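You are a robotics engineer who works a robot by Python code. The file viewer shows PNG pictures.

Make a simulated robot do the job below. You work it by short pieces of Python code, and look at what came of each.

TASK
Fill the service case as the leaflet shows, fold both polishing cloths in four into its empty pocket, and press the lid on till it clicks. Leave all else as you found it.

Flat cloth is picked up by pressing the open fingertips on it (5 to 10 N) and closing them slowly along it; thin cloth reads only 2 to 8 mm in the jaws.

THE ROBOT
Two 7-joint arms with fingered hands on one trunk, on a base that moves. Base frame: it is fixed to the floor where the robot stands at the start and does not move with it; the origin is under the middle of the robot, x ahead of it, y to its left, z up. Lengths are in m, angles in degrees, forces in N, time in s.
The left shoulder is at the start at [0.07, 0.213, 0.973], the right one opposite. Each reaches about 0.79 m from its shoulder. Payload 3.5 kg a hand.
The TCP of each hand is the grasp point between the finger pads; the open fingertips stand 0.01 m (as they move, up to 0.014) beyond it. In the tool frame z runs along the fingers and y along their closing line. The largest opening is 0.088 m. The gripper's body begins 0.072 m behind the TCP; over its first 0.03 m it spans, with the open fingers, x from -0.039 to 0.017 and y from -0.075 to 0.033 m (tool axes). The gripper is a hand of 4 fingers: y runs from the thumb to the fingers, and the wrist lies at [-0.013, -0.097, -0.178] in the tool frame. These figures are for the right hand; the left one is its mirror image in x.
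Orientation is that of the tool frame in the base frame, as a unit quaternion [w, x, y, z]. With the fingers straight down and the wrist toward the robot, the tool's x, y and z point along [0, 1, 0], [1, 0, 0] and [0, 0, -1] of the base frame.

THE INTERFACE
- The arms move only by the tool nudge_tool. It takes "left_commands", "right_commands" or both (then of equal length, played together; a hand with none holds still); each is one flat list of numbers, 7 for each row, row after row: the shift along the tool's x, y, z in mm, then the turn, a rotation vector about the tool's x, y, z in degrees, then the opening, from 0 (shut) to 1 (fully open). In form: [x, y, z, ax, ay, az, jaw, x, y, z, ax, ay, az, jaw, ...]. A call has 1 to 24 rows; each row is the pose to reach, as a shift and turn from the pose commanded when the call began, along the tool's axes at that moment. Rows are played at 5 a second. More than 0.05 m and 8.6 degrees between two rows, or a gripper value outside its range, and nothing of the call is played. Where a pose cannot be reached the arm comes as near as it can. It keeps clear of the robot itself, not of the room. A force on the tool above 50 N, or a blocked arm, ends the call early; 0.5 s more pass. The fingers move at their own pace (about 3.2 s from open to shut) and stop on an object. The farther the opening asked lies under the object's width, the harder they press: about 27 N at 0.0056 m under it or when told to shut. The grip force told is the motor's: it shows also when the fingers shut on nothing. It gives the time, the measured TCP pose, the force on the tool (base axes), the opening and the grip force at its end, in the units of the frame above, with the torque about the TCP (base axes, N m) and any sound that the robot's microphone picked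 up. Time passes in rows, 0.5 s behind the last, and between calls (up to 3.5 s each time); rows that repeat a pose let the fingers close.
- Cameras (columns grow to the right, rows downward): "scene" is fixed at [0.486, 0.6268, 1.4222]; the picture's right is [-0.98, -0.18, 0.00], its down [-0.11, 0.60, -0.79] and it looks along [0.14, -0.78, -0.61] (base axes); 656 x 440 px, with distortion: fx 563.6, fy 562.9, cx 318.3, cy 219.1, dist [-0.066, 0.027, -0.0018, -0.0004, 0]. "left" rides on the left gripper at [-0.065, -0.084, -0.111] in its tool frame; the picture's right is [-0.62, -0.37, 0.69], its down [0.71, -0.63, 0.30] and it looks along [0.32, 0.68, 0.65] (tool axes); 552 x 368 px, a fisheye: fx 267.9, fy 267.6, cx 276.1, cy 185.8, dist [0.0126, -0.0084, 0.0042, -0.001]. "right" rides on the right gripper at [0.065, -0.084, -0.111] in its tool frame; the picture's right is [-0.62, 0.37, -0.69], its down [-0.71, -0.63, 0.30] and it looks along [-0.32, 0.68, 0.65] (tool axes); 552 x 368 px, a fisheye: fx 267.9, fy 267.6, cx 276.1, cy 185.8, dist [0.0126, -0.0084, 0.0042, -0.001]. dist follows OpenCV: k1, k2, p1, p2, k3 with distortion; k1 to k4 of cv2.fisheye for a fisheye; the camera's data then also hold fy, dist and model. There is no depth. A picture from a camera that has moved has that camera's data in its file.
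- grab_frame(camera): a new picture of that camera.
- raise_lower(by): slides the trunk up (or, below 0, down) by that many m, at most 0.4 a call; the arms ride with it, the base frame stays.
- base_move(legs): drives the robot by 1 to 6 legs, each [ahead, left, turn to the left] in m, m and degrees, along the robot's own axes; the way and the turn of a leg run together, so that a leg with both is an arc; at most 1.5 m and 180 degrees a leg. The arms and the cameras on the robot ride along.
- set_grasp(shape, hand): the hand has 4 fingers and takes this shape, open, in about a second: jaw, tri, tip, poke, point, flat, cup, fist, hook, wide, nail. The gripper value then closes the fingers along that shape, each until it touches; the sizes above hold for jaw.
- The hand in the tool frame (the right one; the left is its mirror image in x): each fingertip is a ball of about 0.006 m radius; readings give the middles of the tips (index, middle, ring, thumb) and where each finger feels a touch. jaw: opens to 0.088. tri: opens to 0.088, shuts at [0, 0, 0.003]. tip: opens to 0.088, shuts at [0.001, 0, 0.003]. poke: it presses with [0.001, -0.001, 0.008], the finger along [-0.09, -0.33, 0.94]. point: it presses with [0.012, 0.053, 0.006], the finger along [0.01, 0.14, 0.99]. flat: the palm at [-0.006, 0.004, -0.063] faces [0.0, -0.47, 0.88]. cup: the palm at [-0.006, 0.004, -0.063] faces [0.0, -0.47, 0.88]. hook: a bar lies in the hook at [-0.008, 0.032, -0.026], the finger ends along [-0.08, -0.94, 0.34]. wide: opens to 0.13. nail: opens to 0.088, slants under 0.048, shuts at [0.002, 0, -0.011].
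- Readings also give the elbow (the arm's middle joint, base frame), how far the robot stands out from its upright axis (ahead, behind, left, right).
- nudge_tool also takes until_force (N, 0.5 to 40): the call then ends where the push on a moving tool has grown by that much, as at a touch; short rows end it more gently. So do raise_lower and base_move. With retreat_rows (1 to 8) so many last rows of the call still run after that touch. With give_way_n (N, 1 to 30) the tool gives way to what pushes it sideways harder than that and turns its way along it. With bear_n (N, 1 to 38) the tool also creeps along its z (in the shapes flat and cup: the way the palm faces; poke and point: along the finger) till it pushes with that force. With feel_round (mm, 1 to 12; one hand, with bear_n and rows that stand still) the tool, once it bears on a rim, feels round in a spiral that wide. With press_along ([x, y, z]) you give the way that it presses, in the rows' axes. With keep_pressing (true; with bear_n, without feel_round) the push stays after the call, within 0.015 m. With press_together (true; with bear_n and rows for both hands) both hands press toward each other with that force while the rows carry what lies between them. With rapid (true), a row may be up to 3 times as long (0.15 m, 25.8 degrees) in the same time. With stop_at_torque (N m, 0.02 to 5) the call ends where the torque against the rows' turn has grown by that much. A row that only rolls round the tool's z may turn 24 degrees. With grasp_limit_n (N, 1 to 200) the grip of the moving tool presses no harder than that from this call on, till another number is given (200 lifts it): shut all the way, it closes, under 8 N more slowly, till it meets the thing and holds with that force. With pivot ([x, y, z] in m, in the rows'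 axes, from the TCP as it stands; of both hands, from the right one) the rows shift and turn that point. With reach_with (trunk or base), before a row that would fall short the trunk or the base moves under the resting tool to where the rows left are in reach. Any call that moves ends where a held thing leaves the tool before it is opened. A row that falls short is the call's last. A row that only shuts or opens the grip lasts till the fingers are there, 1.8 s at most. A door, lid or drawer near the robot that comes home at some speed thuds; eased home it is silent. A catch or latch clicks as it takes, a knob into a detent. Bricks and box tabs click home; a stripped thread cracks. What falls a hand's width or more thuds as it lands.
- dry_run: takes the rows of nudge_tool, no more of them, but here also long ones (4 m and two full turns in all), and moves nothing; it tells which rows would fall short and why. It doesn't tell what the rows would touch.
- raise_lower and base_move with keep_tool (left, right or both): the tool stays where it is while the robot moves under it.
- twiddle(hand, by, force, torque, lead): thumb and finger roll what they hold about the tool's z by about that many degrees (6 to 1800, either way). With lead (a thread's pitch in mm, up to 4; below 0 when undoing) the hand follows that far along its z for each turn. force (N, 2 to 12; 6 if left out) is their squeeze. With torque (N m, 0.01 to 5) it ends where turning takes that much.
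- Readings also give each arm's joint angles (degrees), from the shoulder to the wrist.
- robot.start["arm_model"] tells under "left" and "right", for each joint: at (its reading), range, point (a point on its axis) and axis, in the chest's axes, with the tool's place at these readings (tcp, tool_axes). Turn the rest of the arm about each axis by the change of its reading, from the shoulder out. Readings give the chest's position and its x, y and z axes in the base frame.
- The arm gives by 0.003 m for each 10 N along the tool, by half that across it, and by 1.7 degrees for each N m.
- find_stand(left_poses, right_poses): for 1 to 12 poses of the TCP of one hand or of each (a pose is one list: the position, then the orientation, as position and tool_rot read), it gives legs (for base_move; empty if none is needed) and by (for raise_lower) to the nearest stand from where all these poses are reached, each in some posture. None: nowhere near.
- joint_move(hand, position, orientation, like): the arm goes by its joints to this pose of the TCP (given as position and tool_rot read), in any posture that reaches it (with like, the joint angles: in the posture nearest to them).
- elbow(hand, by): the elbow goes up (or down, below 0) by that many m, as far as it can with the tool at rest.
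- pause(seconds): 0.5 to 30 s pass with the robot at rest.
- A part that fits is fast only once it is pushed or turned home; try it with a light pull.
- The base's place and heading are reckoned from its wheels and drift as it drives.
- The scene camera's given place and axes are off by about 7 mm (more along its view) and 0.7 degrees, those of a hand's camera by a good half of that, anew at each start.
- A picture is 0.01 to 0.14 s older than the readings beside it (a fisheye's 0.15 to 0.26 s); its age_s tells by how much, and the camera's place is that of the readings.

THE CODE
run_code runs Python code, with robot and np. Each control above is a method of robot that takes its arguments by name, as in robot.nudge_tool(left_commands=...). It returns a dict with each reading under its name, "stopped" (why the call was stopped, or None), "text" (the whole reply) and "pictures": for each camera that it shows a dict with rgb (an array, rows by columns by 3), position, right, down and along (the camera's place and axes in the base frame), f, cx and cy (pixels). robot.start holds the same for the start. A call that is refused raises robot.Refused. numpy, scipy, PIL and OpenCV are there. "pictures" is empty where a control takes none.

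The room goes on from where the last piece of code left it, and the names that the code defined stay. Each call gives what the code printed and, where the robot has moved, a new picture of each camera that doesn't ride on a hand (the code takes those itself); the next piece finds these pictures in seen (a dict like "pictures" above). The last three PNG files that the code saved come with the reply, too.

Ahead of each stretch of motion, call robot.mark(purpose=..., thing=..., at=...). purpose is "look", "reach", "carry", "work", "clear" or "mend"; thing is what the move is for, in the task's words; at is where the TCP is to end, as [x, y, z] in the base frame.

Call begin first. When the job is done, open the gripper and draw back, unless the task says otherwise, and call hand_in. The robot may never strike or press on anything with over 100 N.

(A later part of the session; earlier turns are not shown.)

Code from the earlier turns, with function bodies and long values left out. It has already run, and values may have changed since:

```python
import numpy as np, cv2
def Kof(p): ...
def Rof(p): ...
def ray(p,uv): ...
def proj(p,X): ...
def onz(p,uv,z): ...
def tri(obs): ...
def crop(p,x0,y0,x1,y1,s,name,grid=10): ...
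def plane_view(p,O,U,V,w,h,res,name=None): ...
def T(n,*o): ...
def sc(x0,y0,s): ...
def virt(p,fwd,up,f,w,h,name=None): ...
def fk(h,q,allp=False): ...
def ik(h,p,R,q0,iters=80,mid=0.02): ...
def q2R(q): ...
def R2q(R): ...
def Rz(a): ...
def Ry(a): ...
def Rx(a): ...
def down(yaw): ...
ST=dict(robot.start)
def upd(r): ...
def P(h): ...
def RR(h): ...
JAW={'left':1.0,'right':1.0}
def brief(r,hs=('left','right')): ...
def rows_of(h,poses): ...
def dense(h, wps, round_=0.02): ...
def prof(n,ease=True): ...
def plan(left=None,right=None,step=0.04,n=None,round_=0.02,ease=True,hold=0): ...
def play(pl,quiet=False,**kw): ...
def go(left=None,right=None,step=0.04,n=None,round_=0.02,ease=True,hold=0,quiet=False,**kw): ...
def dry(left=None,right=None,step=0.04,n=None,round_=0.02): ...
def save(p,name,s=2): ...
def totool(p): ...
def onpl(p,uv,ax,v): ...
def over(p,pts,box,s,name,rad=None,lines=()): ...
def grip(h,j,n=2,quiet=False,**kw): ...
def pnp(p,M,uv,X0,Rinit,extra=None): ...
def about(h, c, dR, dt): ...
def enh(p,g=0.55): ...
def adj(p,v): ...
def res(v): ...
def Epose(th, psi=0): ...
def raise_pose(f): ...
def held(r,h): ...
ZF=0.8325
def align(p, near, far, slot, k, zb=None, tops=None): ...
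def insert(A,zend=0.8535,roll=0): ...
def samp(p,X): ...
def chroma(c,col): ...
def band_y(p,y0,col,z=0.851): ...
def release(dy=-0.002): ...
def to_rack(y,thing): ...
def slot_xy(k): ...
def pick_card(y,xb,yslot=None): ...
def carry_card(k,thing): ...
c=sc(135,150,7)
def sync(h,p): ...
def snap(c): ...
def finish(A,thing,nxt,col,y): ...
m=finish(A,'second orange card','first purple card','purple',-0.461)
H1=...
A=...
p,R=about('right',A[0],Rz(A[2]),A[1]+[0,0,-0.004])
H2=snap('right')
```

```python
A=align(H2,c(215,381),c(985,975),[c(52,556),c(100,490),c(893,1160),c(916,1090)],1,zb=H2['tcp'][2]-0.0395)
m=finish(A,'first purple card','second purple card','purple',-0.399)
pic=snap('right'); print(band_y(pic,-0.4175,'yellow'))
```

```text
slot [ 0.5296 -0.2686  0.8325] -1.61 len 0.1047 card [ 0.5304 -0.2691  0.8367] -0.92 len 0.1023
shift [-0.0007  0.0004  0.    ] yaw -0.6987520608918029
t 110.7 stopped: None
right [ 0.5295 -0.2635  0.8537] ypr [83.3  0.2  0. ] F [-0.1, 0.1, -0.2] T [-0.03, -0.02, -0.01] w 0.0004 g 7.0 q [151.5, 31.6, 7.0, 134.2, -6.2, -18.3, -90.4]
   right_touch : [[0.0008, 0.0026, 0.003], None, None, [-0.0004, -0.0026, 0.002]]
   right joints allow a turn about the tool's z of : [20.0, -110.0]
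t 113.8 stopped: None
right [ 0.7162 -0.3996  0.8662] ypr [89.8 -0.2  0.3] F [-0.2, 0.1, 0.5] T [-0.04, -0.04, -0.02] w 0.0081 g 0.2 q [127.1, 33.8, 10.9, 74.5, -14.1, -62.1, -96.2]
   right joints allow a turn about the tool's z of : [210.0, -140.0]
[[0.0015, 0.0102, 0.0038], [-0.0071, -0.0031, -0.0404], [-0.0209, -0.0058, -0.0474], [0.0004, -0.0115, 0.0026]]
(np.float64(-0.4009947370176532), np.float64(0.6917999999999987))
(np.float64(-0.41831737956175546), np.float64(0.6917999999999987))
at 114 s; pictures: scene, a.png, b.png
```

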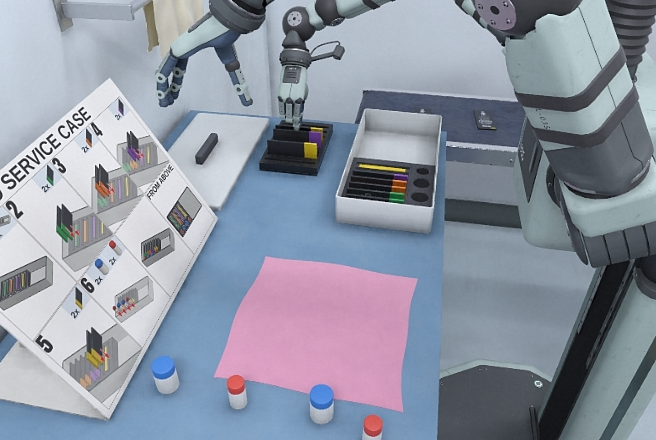

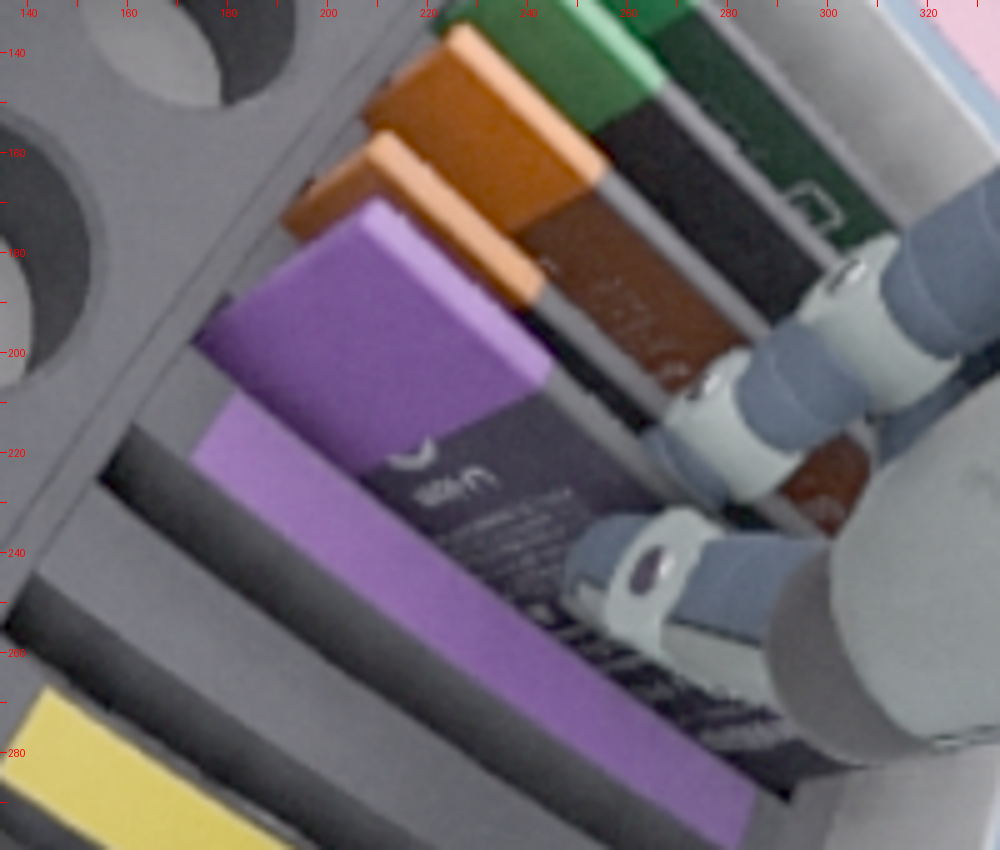

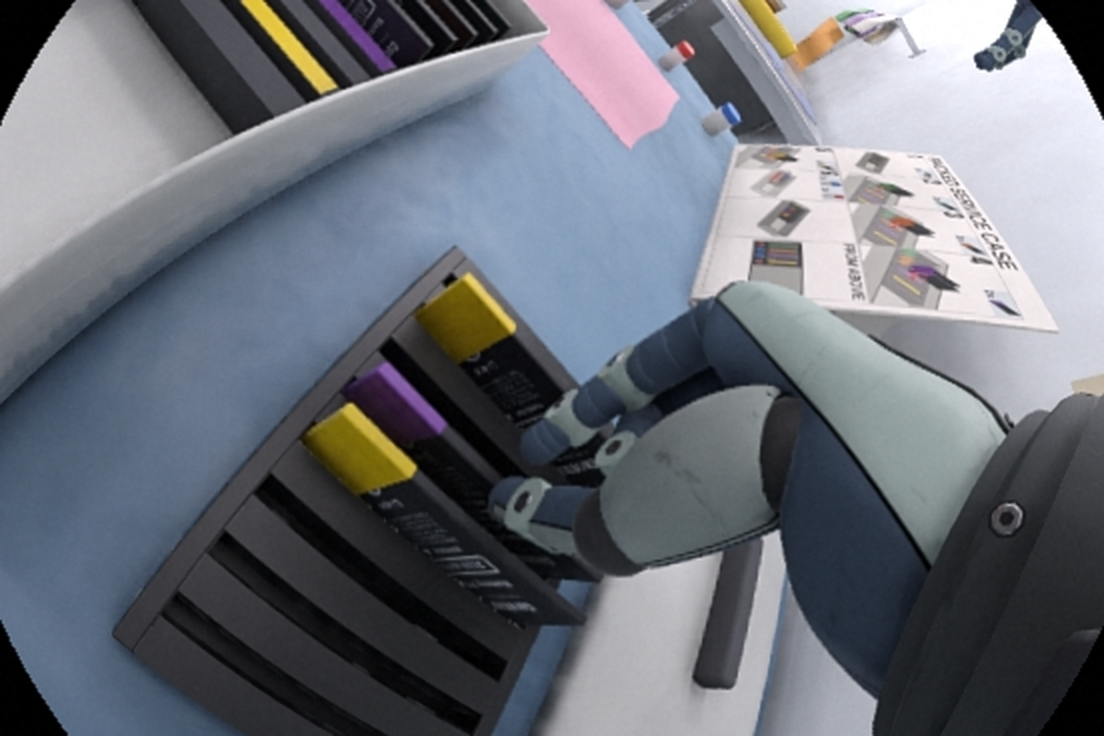

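```python
x=0.7168
r=go(right=[((x,-0.3987,0.860),down(89.7)),((x,-0.3985,0.852),),((x,-0.3962,0.8455),)],n=7,round_=0.002,until_force=4)
if not r['stopped']:
    r=play({'right':[(np.array([x,-0.3955,0.8455]),down(89.7),0.0)]*4},grasp_limit_n=7); print(ST['right_fingertips'])
    if held(r,'right'): H1=carry_card(5,'second purple card')
```

```text
t 115.7 stopped: None
right [ 0.7172 -0.396   0.8458] ypr [89.8 -0.2 -0.1] F [-0.3, 0.0, 0.4] T [-0.01, -0.04, -0.01] w 0.0081 g 0.1 q [124.5, 33.2, 10.9, 74.4, -14.7, -59.7, -96.9]
   right joints allow a turn about the tool's z of : [210.0, -140.0]
t 117.4 stopped: None
right [ 0.7169 -0.395   0.8454] ypr [89.2 -0.1 -0. ] F [0.0, 0.2, 0.4] T [-0.02, -0.01, -0.01] w 0.0 g 7.2 q [124.7, 33.2, 11.0, 74.8, -14.5, -59.3, -96.5]
   left_mean force : [-0.04, -0.03, 0.07]
   right_mean force : [-0.11, 0.11, 0.58]
   right_touch : [[0.001, 0.0015, 0.0036], None, None, [0.0012, -0.0025, 0.0033]]
   right joints allow a turn about the tool's z of : [210.0, -140.0]
[[0.0012, 0.0047, 0.0042], [-0.0076, -0.0034, -0.0464], [-0.0208, -0.0048, -0.0529], [-0.0007, -0.0068, 0.0023]]
t 120.6 stopped: None
right [ 0.5289 -0.2862  0.8808] ypr [88.2  0.2  0.3] F [-0.2, 0.0, -0.1] T [-0.02, -0.02, -0.02] w 0.0 g 7.0 q [158.3, 33.2, 2.9, 132.1, -5.9, -29.3, -94.3]
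   right_touch : [[0.0006, 0.0011, 0.0041], None, None, [0.0001, -0.0017, 0.0038]]
   right joints allow a turn about the tool's z of : [30.0, -100.0]
[[0.0012, 0.0047, 0.0042], [-0.0079, -0.0013, -0.0495], [-0.021, -0.004, -0.0541], [0.001, -0.0066, 0.0017]]
at 121 s; pictures: scene, b.png
```

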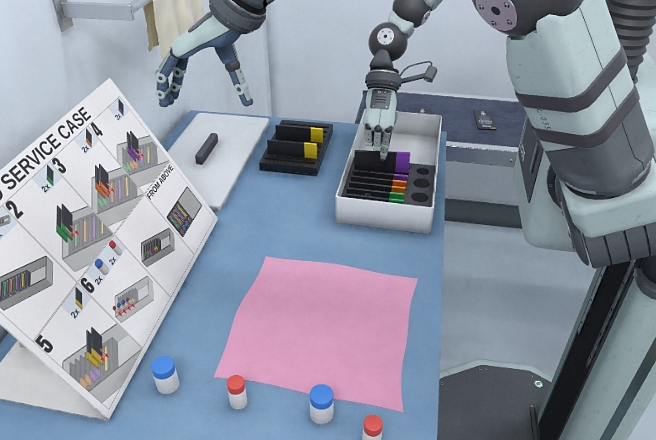

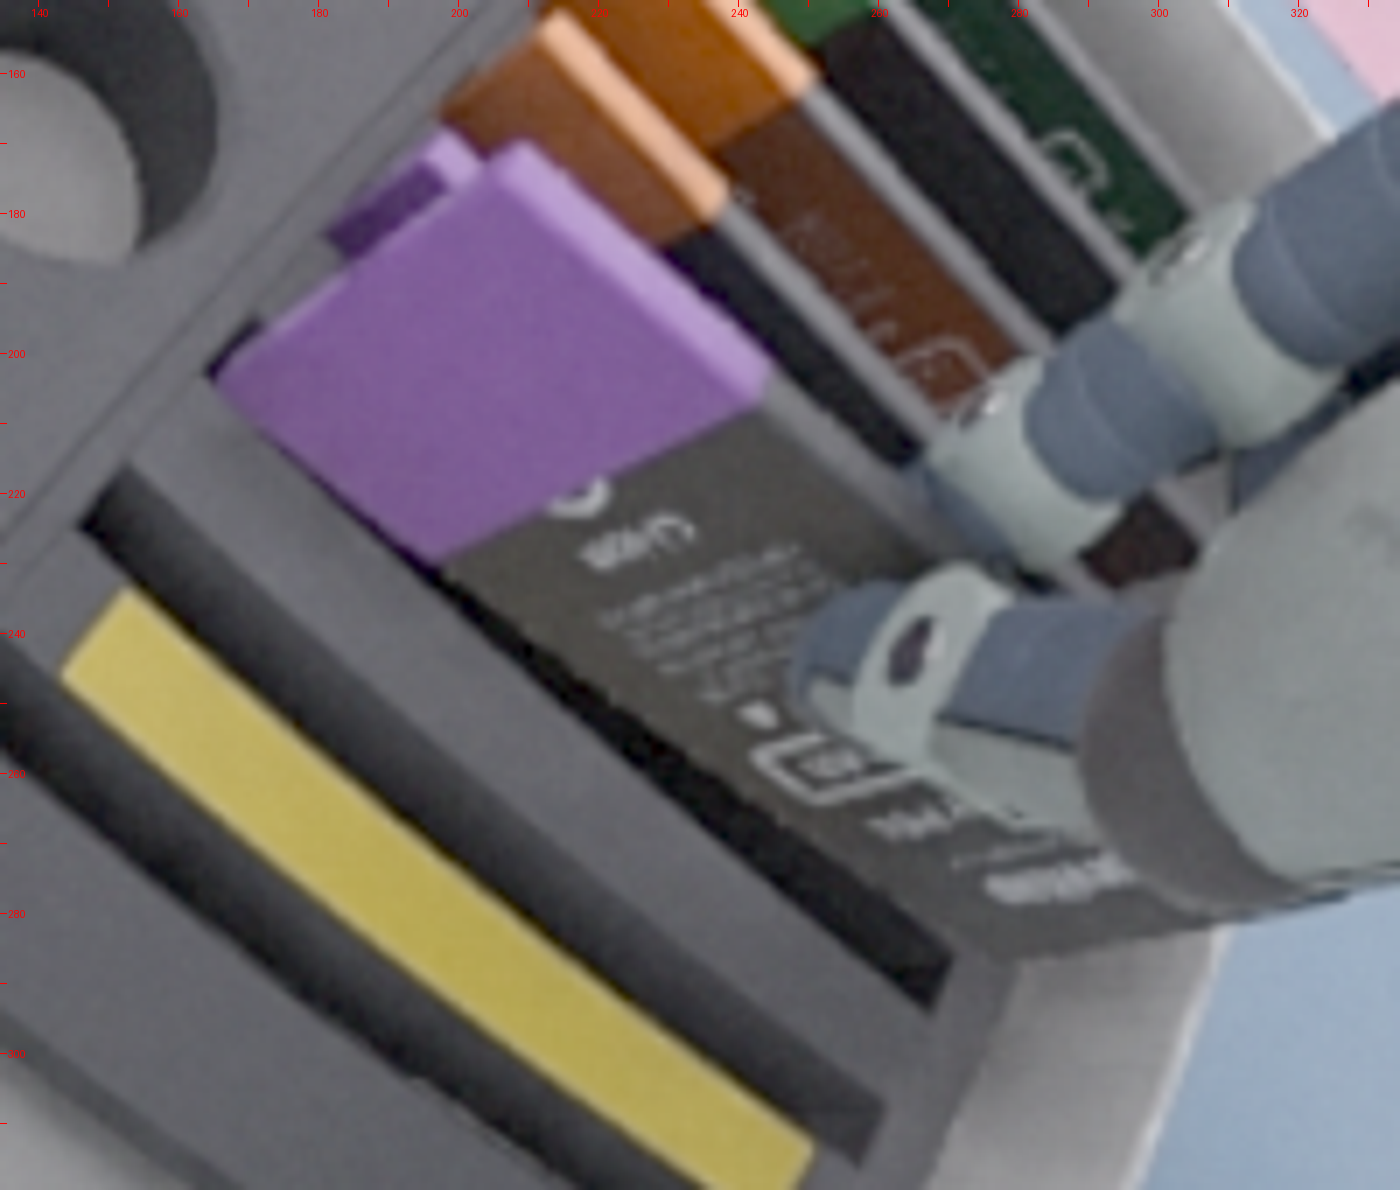

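```python
def insert(A,zend=0.8535,roll=0):
    p,R=about('right',A[0],Rz(A[2])@Rx(roll),A[1]); p0=P('right')
    n1=1 if abs(A[2])<1.5 and np.linalg.norm(A[1])<0.002 else 3
    pl=plan(right=[((p[0],p[1],p0[2]-0.003),R)],n=n1)['right']
    pl+=[(np.array([p[0],p[1],p0[2]-0.003+(zend-p0[2]+0.003)*u]),R,JAW['right']) for u in prof(6)]
    return play({'right':pl},until_force=2.5)
A=align(H1,c(213,381),c(995,960),[c(79,525),c(128,463),c(861,1168),c(887,1107)],1,zb=H1['tcp'][2]-0.0397)
A=(A[0],A[1],A[2]-0.3)
m=finish(A,'second purple card','first yellow card','yellow',-0.420)
```

```text
slot [ 0.5305 -0.2879  0.8325] -1.15 len 0.1039 card [ 0.5298 -0.289   0.8407] 4.66 len 0.1032
shift [0.0008 0.0011 0.    ] yaw -5.8171291503004126
t 123.2 stopped: stopped in row 9 (right hand): the force on the tool changed by as much as was asked; the commanded pose now lies on the row's line, as far along as the tool got
right [ 0.5297 -0.2853  0.8566] ypr [82.3  0.3  0. ] F [-0.5, 0.3, 1.5] T [-0.04, -0.04, 0.0] w 0.0 g 7.1 q [154.6, 33.7, 2.4, 133.9, -6.0, -21.1, -92.6]
   right_touch : [[0.0016, 0.0004, 0.0037], None, None, [0.001, -0.003, 0.0032]]
   right joints allow a turn about the tool's z of : [20.0, -110.0]
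   stopped in row 9 (right hand) : the force on the tool changed by as much as was asked; the commanded pose now lies on the row's line, as far along as the tool got
at 123 s; pictures: scene, a.png
```

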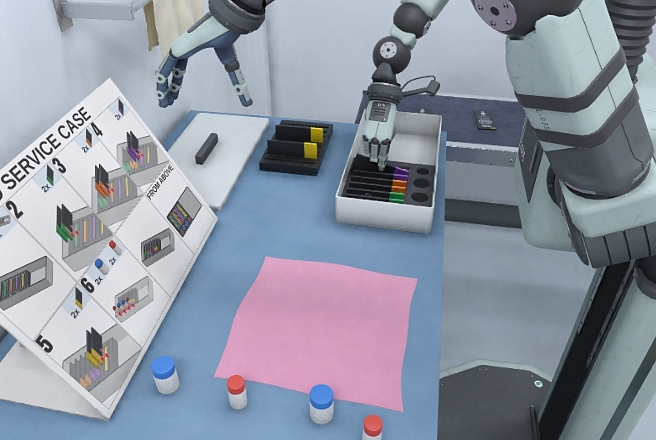

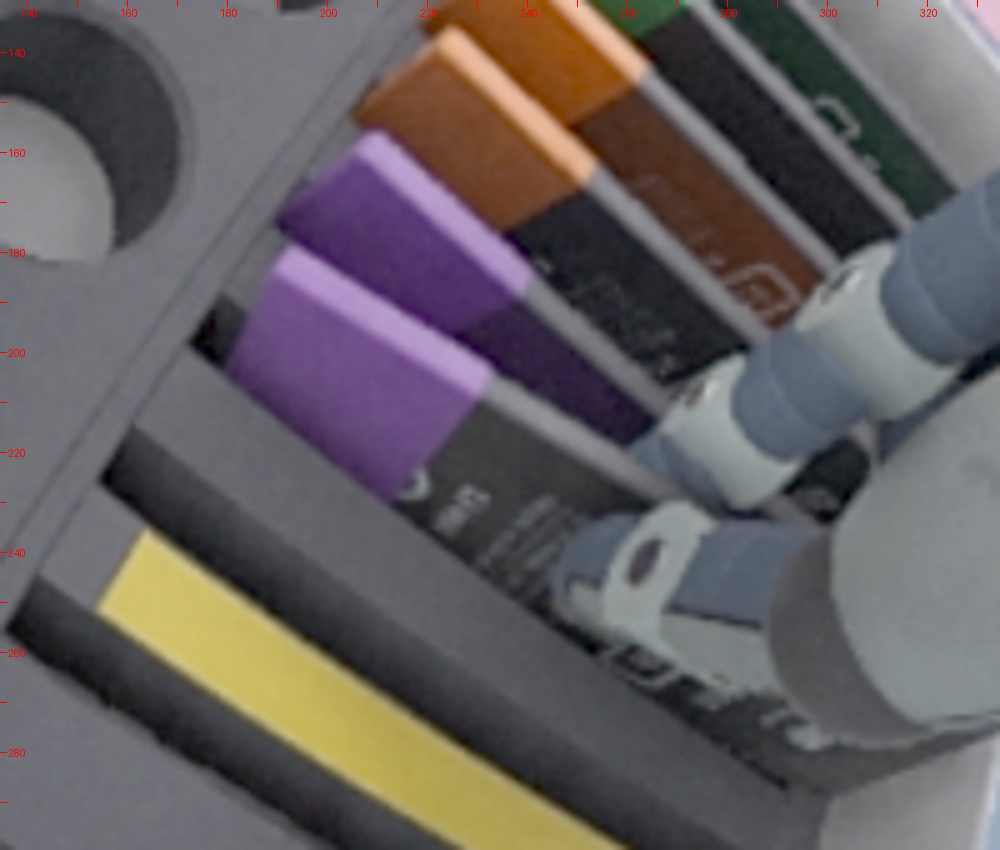

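```python
H3=snap('right'); crop(enh(H3),150,150,370,320,6,'b.png'); S=snap('scene'); crop(enh(S),335,130,440,210,11,'c.png')
k5=sc(135,130,5)
print(onpl(H3,[k5(278,273),k5(482,398),k5(825,795)],1,-0.2898))
print(onz(H3,[k5(188,343),k5(222,291),k5(790,790)],ZF))
```

```text
[[ 0.4774 -0.2898  0.8546]
 [ 0.5007 -0.2898  0.8607]
 [ 0.5906 -0.2898  0.8319]]
[[ 0.4776 -0.2909  0.8325]
 [ 0.4776 -0.2829  0.8325]
 [ 0.5828 -0.2925  0.8325]]
at 123 s; pictures: b.png, c.png
```

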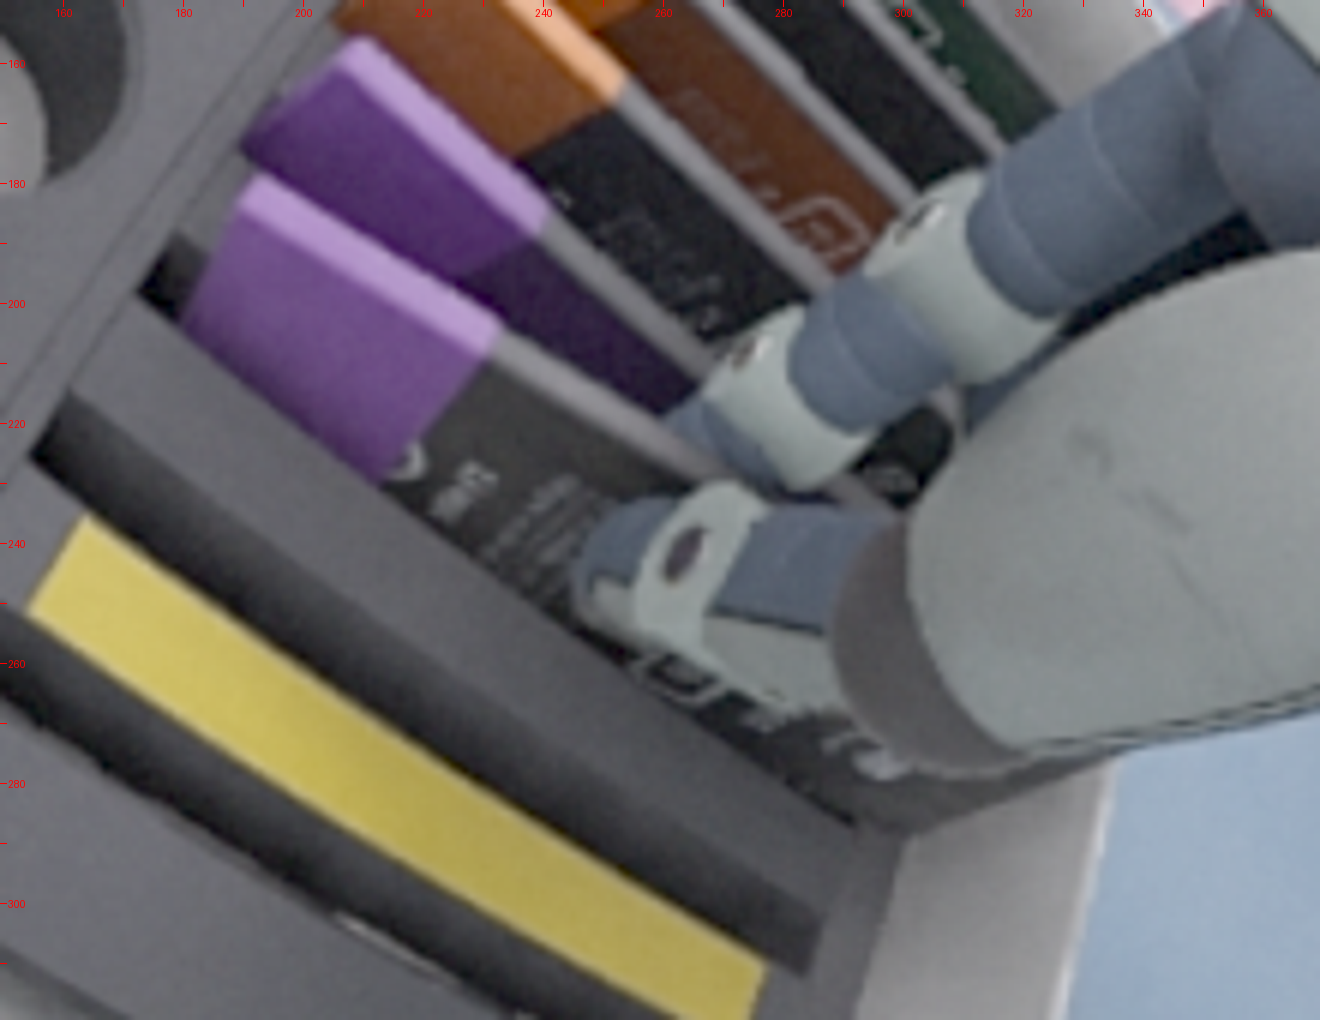

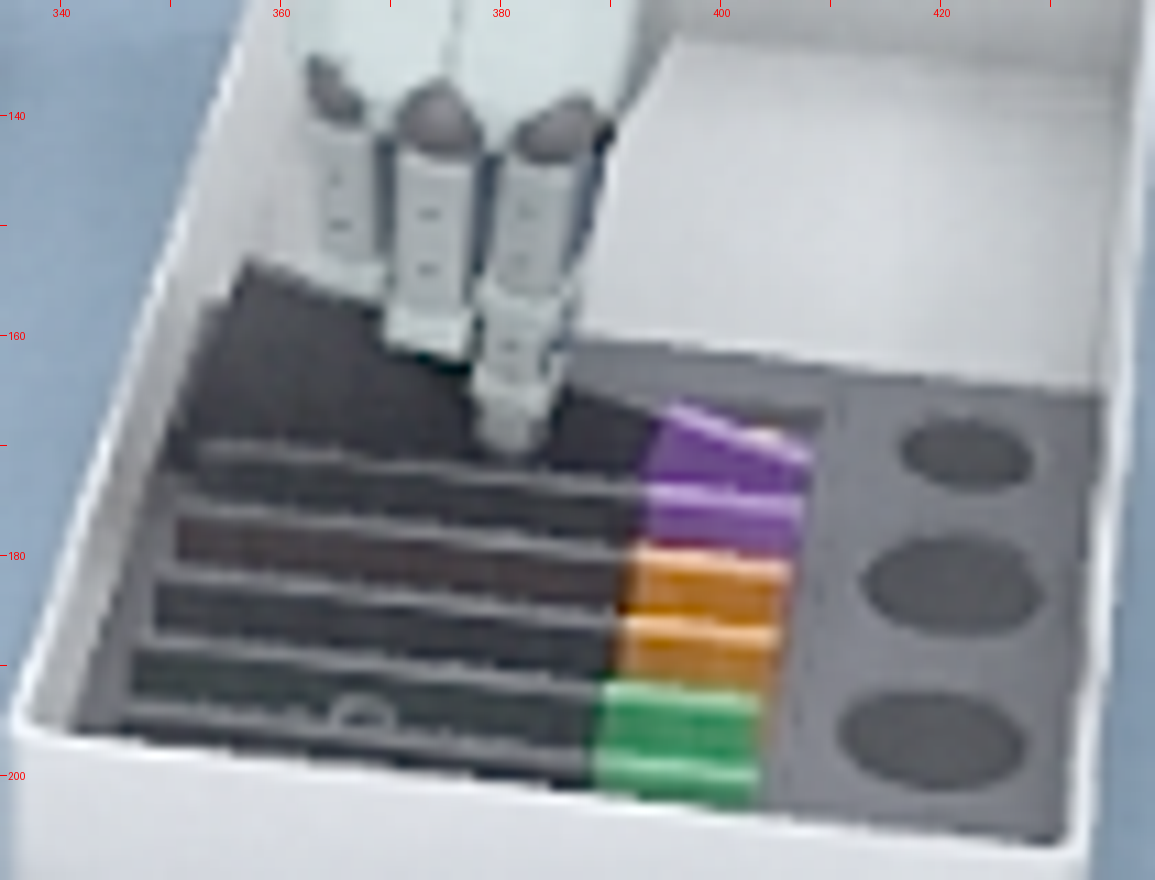

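```python
robot.mark(purpose='mend',thing='second purple card',at=[0.531,-0.286,0.853])
F=np.array([0.5906,-0.289,0.832])
p1,R1_=about('right',F,Ry(8.5),[-0.0015,0,0.002])
p2=p1+[-0.0088,0.0002,0]
r=go(right=[(p1,R1_),(p2,)],n=7,round_=0.002,until_force=2.5)
H4=snap('right'); crop(enh(H4),150,150,370,320,6,'b.png')
```

```text
t 124.9 stopped: None
right [ 0.5254 -0.2847  0.8672] ypr [82.1  8.5  0.1] F [1.3, 0.0, 0.8] T [-0.02, -0.08, -0.03] w 0.0 g 6.8 q [153.7, 32.5, 4.4, 129.7, -5.6, -30.6, -85.7]
   right_touch : [[0.0007, 0.0012, 0.0043], None, None, [-0.0002, -0.0025, 0.0027]]
   right joints allow a turn about the tool's z of : [40.0, -110.0]
at 125 s; pictures: scene, b.png
```

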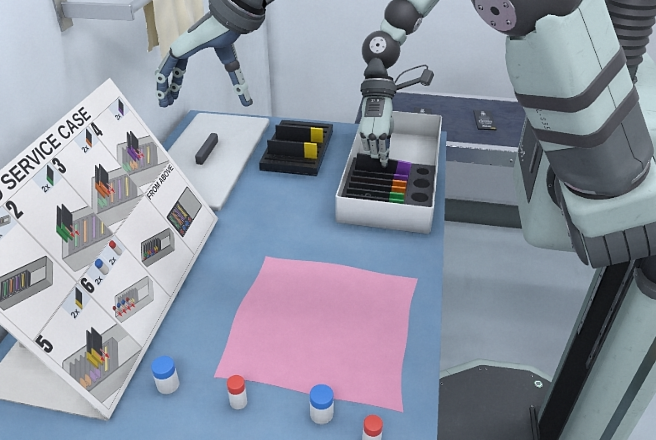

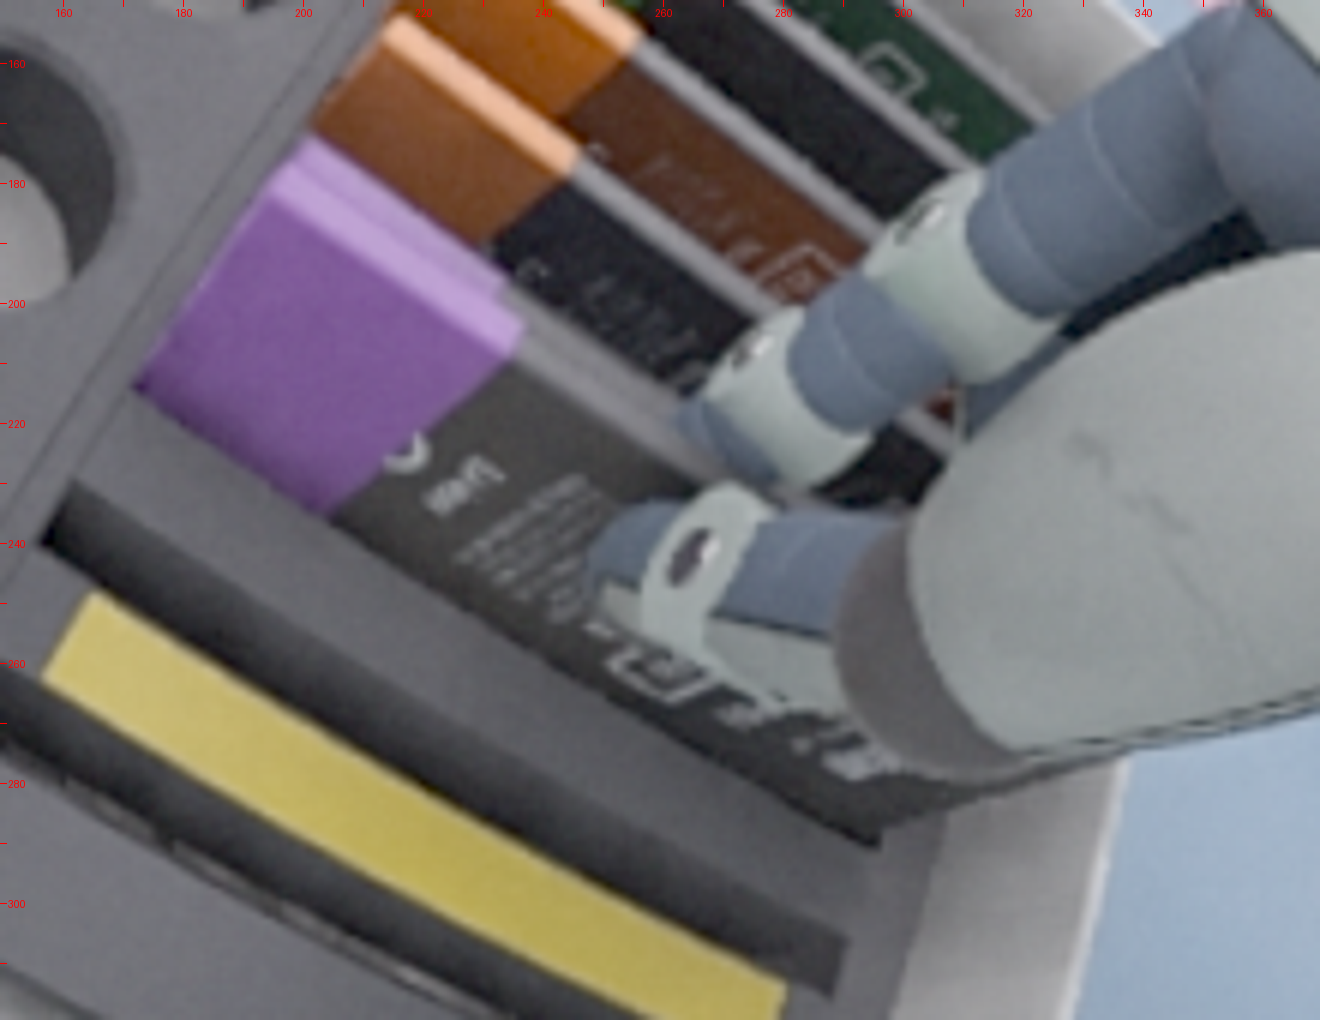

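```python
k6=sc(150,150,6); print(onpl(H4,[k6(268,193),k6(510,355),k6(135,385),k6(882,835)],1,-0.2898))
p1,R1_=about('right',(0.4776,-0.289,0.8325),Ry(4.5),[0.0003,0,0])
p2=p1.copy(); p2[2]=0.855; p2[0]+=0.0004
r=go(right=[(p1,R1_),(p2,)],n=6,round_=0.002,until_force=2.5)
H5=snap('right'); crop(enh(H5),150,150,370,320,6,'b.png')
```

```text
[[ 0.474  -0.2898  0.8779]
 [ 0.4979 -0.2898  0.8786]
 [ 0.4762 -0.2898  0.832 ]
 [ 0.5809 -0.2898  0.8322]]
t 126.5 stopped: None
right [ 0.5283 -0.285   0.8552] ypr [82.  13.1 -0.1] F [2.7, 0.0, 1.0] T [-0.03, -0.11, -0.03] w 0.0 g 6.8 q [148.7, 31.6, 5.9, 125.7, -6.0, -34.0, -83.6]
   right_touch : [[0.0014, 0.0005, 0.0036], None, None, [0.0008, -0.0037, 0.0024]]
   right joints allow a turn about the tool's z of : [60.0, -110.0]
at 127 s; pictures: scene, b.png
```

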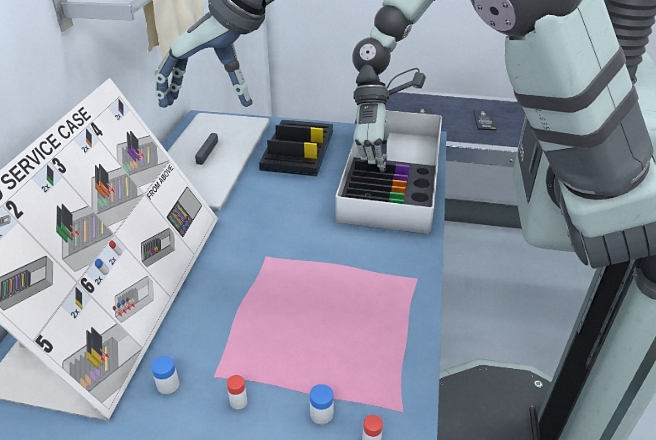

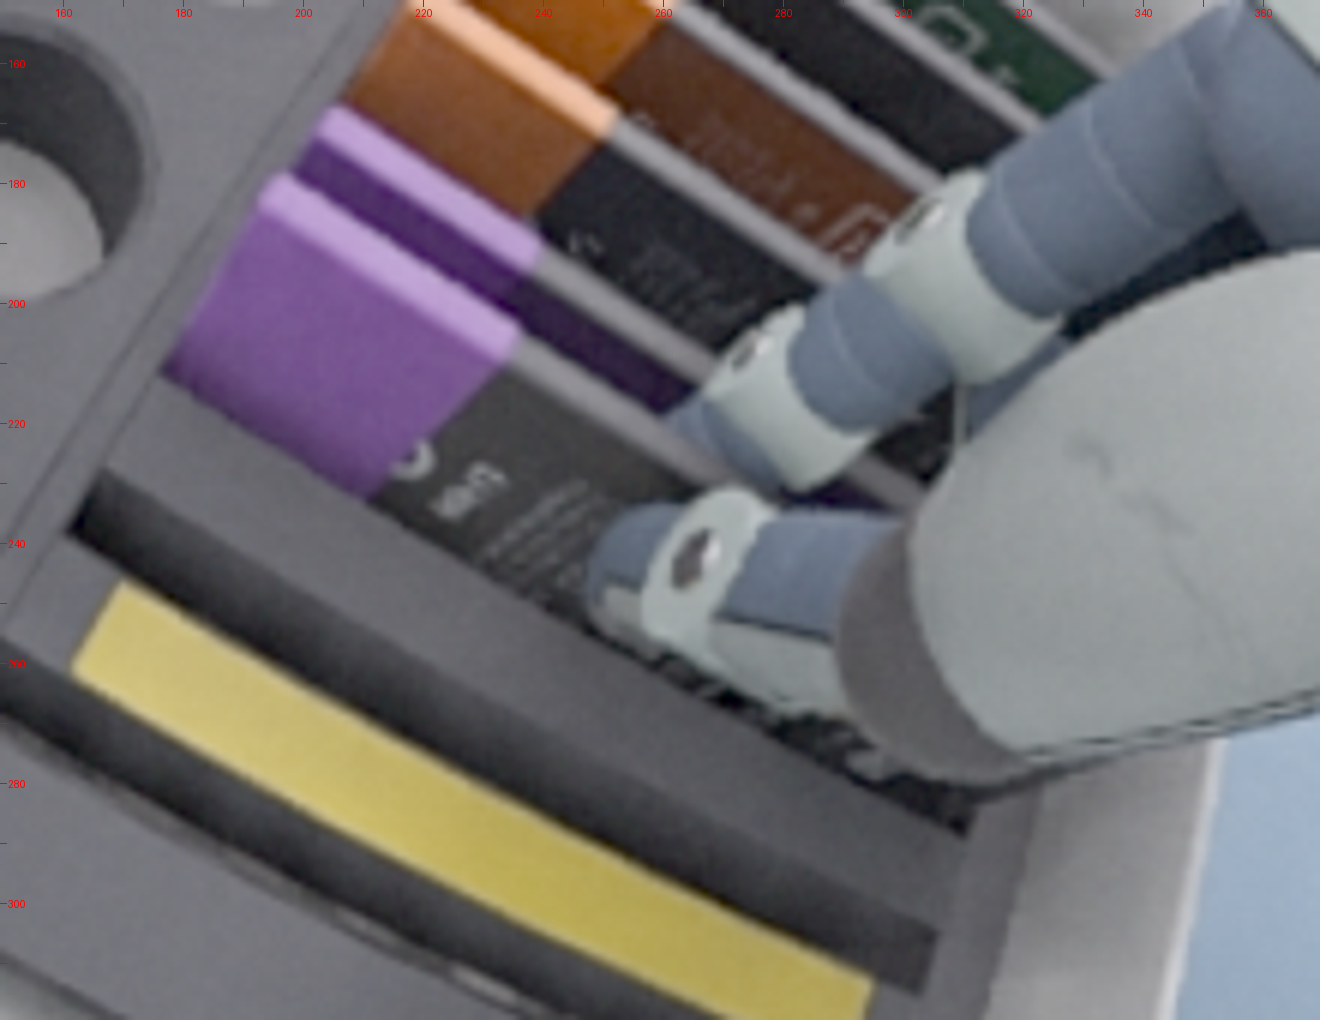

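```python
robot.mark(purpose='clear',thing='second purple card',at=list(P('right')+[0,0,0.03]))
release(-0.002)
to_rack(-0.420,'first yellow card')
pic=snap('right'); m=band_y(pic,-0.420,'yellow'); print(m); save(pic,'b.png'); S=snap('scene'); crop(enh(S),325,100,455,240,7,'c.png')
```

```text
t 129.5 stopped: None
right [ 0.7169 -0.4206  0.8662] ypr [89.9  0.1  0.3] F [-0.2, 0.2, 0.6] T [-0.06, -0.03, -0.02] w 0.0092 g 0.1 q [126.1, 35.1, 9.8, 71.1, -16.1, -65.3, -96.2]
   right joints allow a turn about the tool's z of : [210.0, -130.0]
(np.float64(-0.41776523251081343), np.float64(0.6919999999999987))
at 129 s; pictures: scene, b.png, c.png
```

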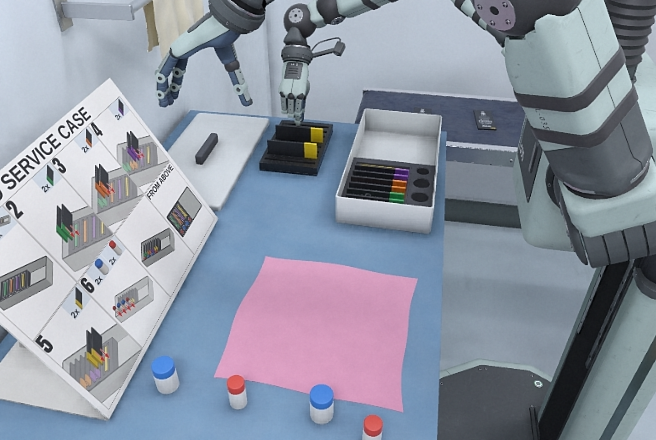

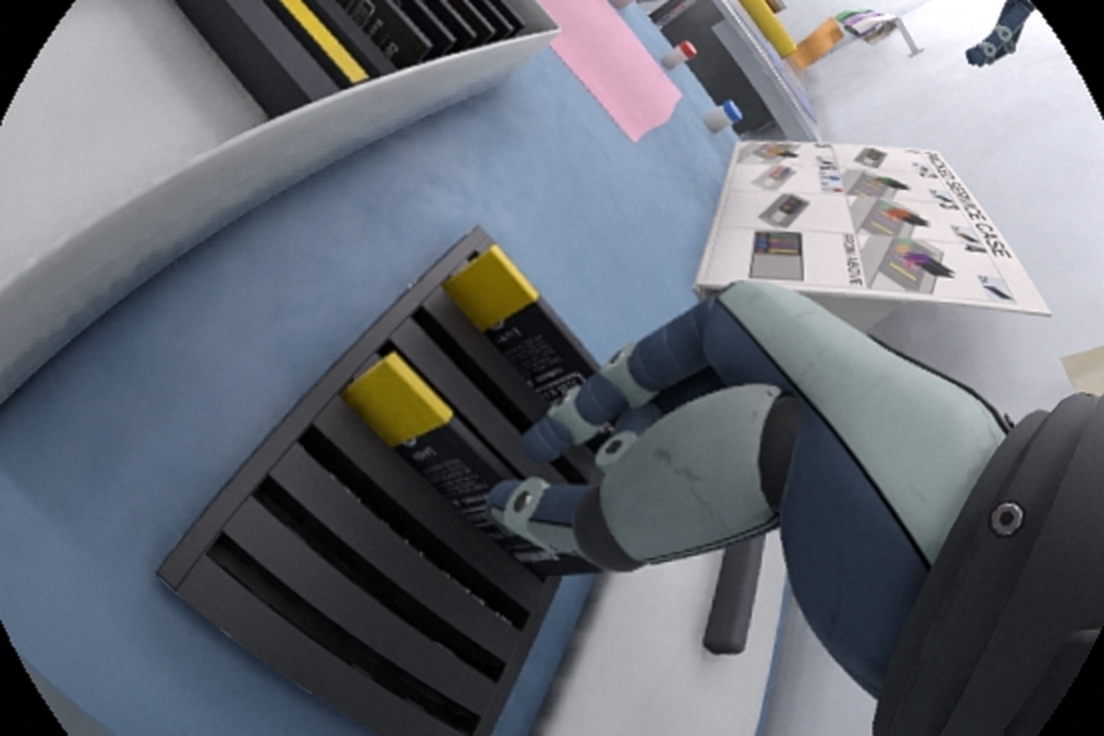

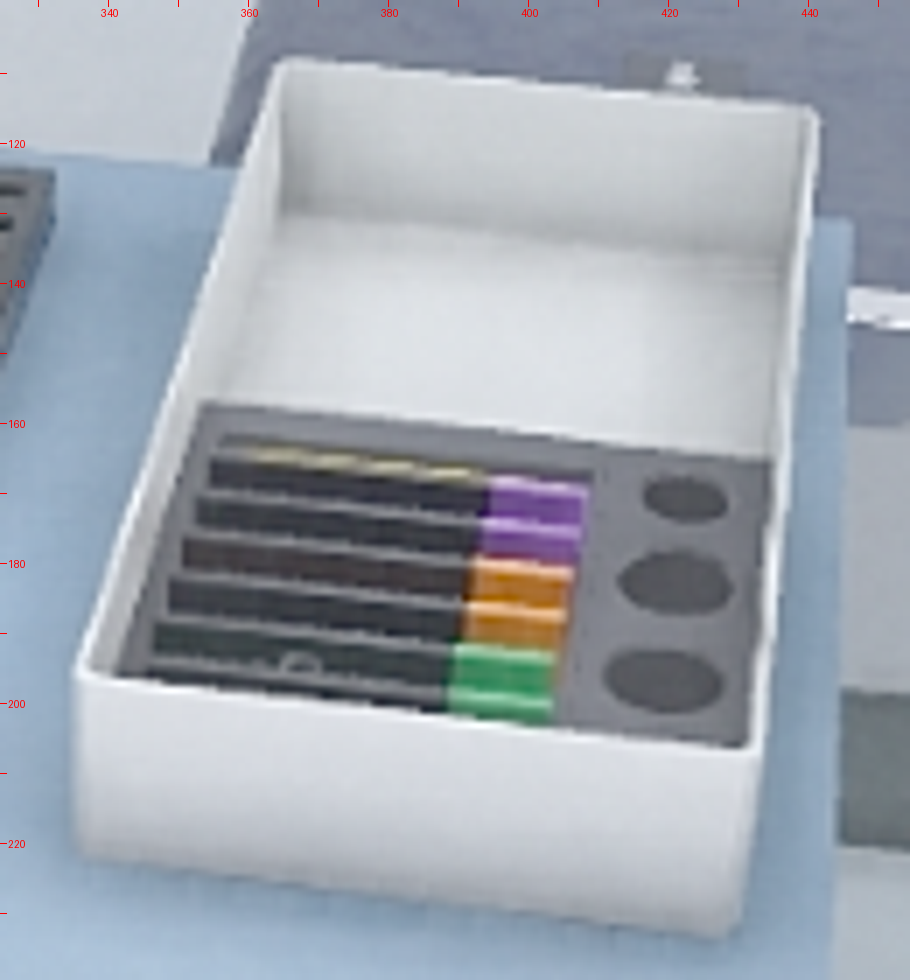

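```python
if pick_card(m[0]-0.0005,m[1]-0.0005): H1=carry_card(6,'first yellow card')
```

```text
t 131.0 stopped: None
right [ 0.7177 -0.4172  0.8455] ypr [89.8  0.1  0. ] F [-0.1, 0.0, 0.6] T [-0.04, -0.02, 0.0] w 0.0092 g 0.0 q [123.5, 34.4, 9.8, 71.0, -16.7, -62.9, -96.8]
   right joints allow a turn about the tool's z of : [210.0, -130.0]
t 132.2 stopped: None
right [ 0.7172 -0.4176  0.8453] ypr [89.3 -0.3  0.1] F [-0.1, 0.1, 0.5] T [-0.03, -0.01, -0.01] w 0.003 g 6.9 q [124.1, 34.8, 9.4, 72.0, -16.7, -61.9, -96.9]
   left_mean force : [-0.01, 0.07, 0.01]
   right_mean force : [-0.11, 0.0, 0.69]
   right_touch : [[0.0008, 0.0032, 0.0033], None, None, [-0.0003, -0.0011, 0.0027]]
   right joints allow a turn about the tool's z of : [210.0, -130.0]
[[0.0008, 0.0065, 0.0031], [-0.0064, -0.0033, -0.042], [-0.0204, -0.0058, -0.0502], [-0.0002, -0.0046, 0.002]]
t 135.4 stopped: None
right [ 0.5288 -0.3064  0.879 ] ypr [88.3  0.  -0.1] F [-0.2, 0.0, 0.0] T [-0.02, -0.03, -0.01] w 0.003 g 6.8 q [159.9, 32.5, -2.3, 131.4, -7.9, -31.5, -97.3]
   right_touch : [[0.0014, 0.0022, 0.0025], None, None, [-0.0009, -0.0005, 0.0021]]
   right joints allow a turn about the tool's z of : [30.0, -100.0]
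[[0.0008, 0.0065, 0.0031], [-0.007, -0.0014, -0.0485], [-0.0217, -0.0044, -0.0546], [-0.0002, -0.0046, 0.002]]
at 135 s; pictures: scene, b.png
```

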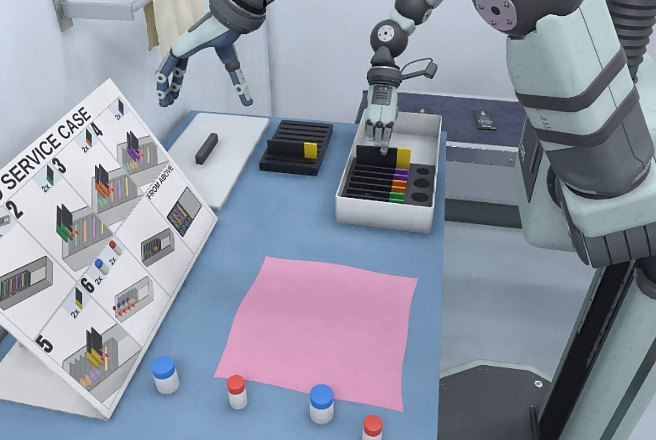

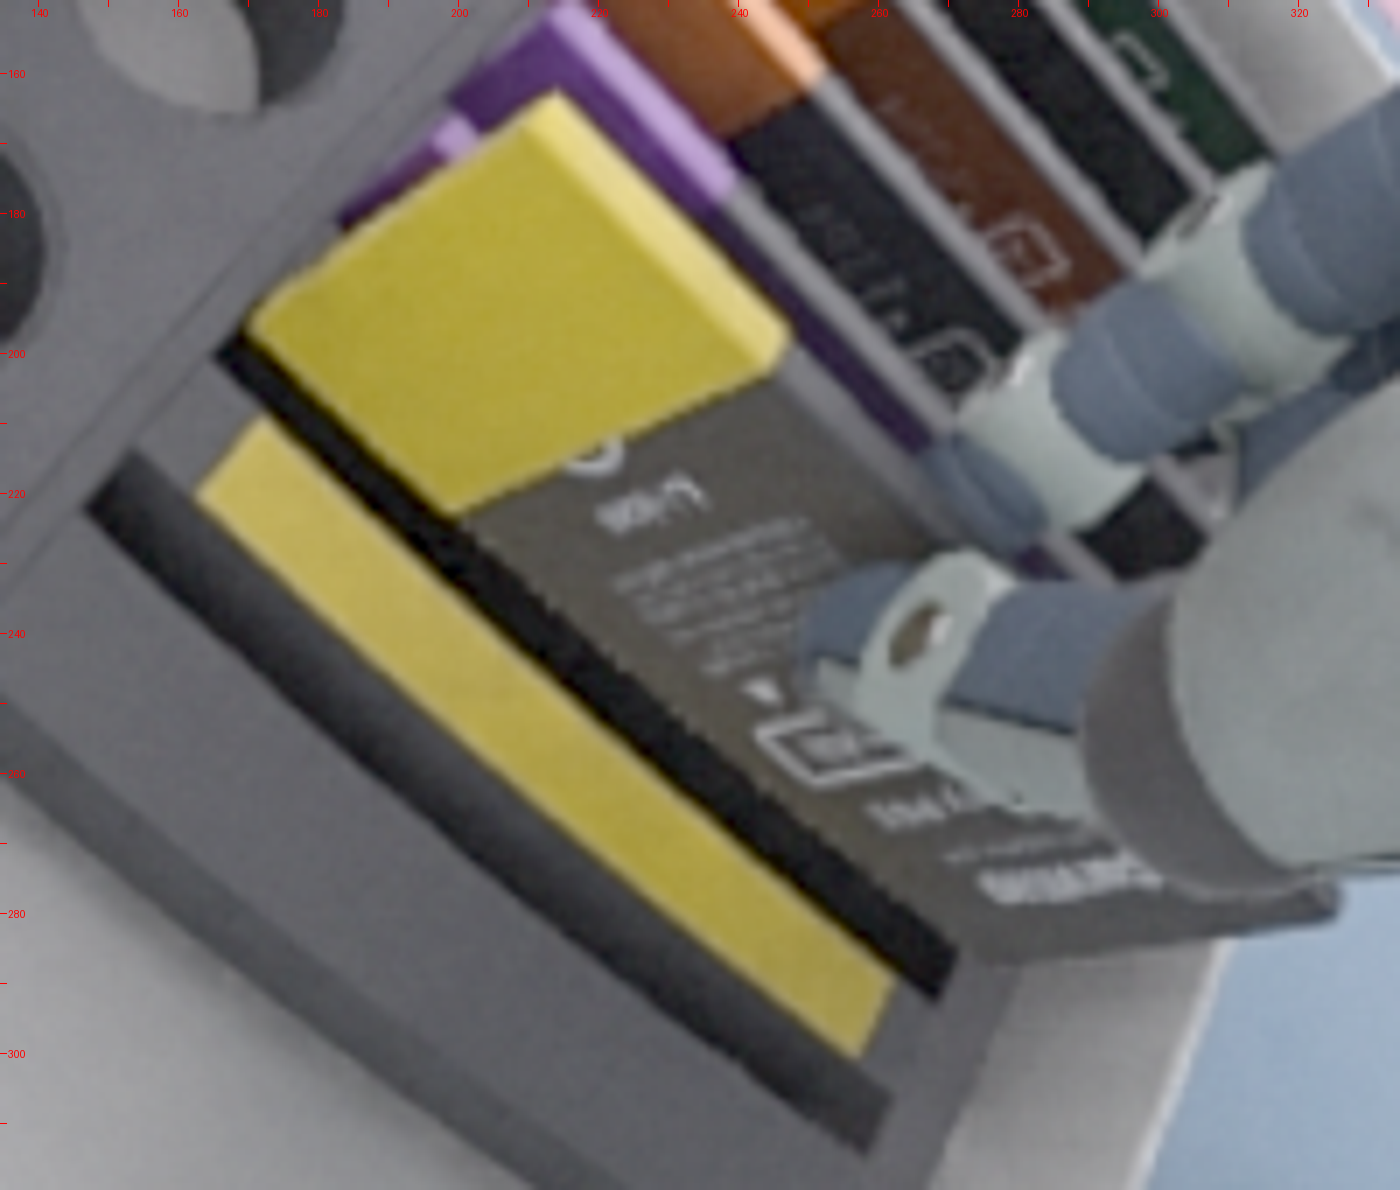

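```python
def align2(p,near,far,slot,k,zb):
    cc,dt,dy=align(p,near,far,slot,k,zb)
    S=onz(p,slot,ZF); B=onz(p,[near,far],zb)
    sn=(S[0][0]+S[1][0])/2+0.0004*k
    dt[0]=sn+0.0011-B[0][0]; print('near based dx',dt[0])
    return cc,dt,dy
def insert(A,zend=0.8535,roll=0):
    cc,dt,dy=A; zb=cc[2]
    def pose(ph,dx,zc):
        p,R=about('right',cc,Ry(-ph)@Rz(dy),dt+[dx,0,zc-zb]); return (p,R,JAW['right'])
    n1=2 if abs(dy)<2 else 3
    pl=plan(right=[pose(3.5,0.0015,0.8385)[:2]],n=n1)['right']
    pl+=[pose(3.5,0.0015,0.8345),pose(3.5,0.0010,0.8320),pose(3.5,-0.0007,0.8308),pose(2.5,-0.0007,0.828),pose(1,-0.0004,0.823),pose(0,0,0.817),pose(0,0,0.8138)]
    return play({'right':pl},until_force=3)
A=align2(H1,c(247,325),c(985,966),[c(82,507),c(133,447),c(868,1158),c(895,1100)],1,zb=H1['tcp'][2]-0.0397)
m=finish(A,'first yellow card','second yellow card','yellow',-0.3475)
```

```text
slot [ 0.5299 -0.3076  0.8325] -1.02 len 0.1043 card [ 0.5291 -0.307   0.8392] 0.57 len 0.1029
shift [ 0.0008 -0.0006  0.    ] yaw -1.590819593302724
near based dx 0.0012816290006508746
t 137.8 stopped: None
right [ 0.5301 -0.3069  0.8539] ypr [86.6  0.1  0. ] F [-0.1, -0.2, 0.0] T [0.0, -0.02, -0.02] w 0.003 g 7.1 q [155.1, 33.1, -2.5, 131.5, -8.4, -26.6, -98.9]
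   right_touch : [[0.0011, 0.0028, 0.0031], None, None, [0.0003, -0.0016, 0.0018]]
   right joints allow a turn about the tool's z of : [30.0, -100.0]
t 140.6 stopped: None
right [ 0.7164 -0.3475  0.8669] ypr [89.9  0.1 -0.1] F [0.0, 0.1, 0.2] T [-0.03, -0.01, 0.0] w 0.01 g 0.1 q [127.9, 28.8, 12.4, 79.1, -15.3, -56.5, -91.0]
   right joints allow a turn about the tool's z of : [330.0, -140.0]
[[0.0013, 0.0098, 0.0034], [-0.0067, -0.003, -0.0402], [-0.0209, -0.0068, -0.0475], [0.0005, -0.0109, 0.0023]]
(np.float64(-0.35183432261582537), np.float64(0.6925999999999987))
at 141 s; pictures: scene, a.png, b.png
```

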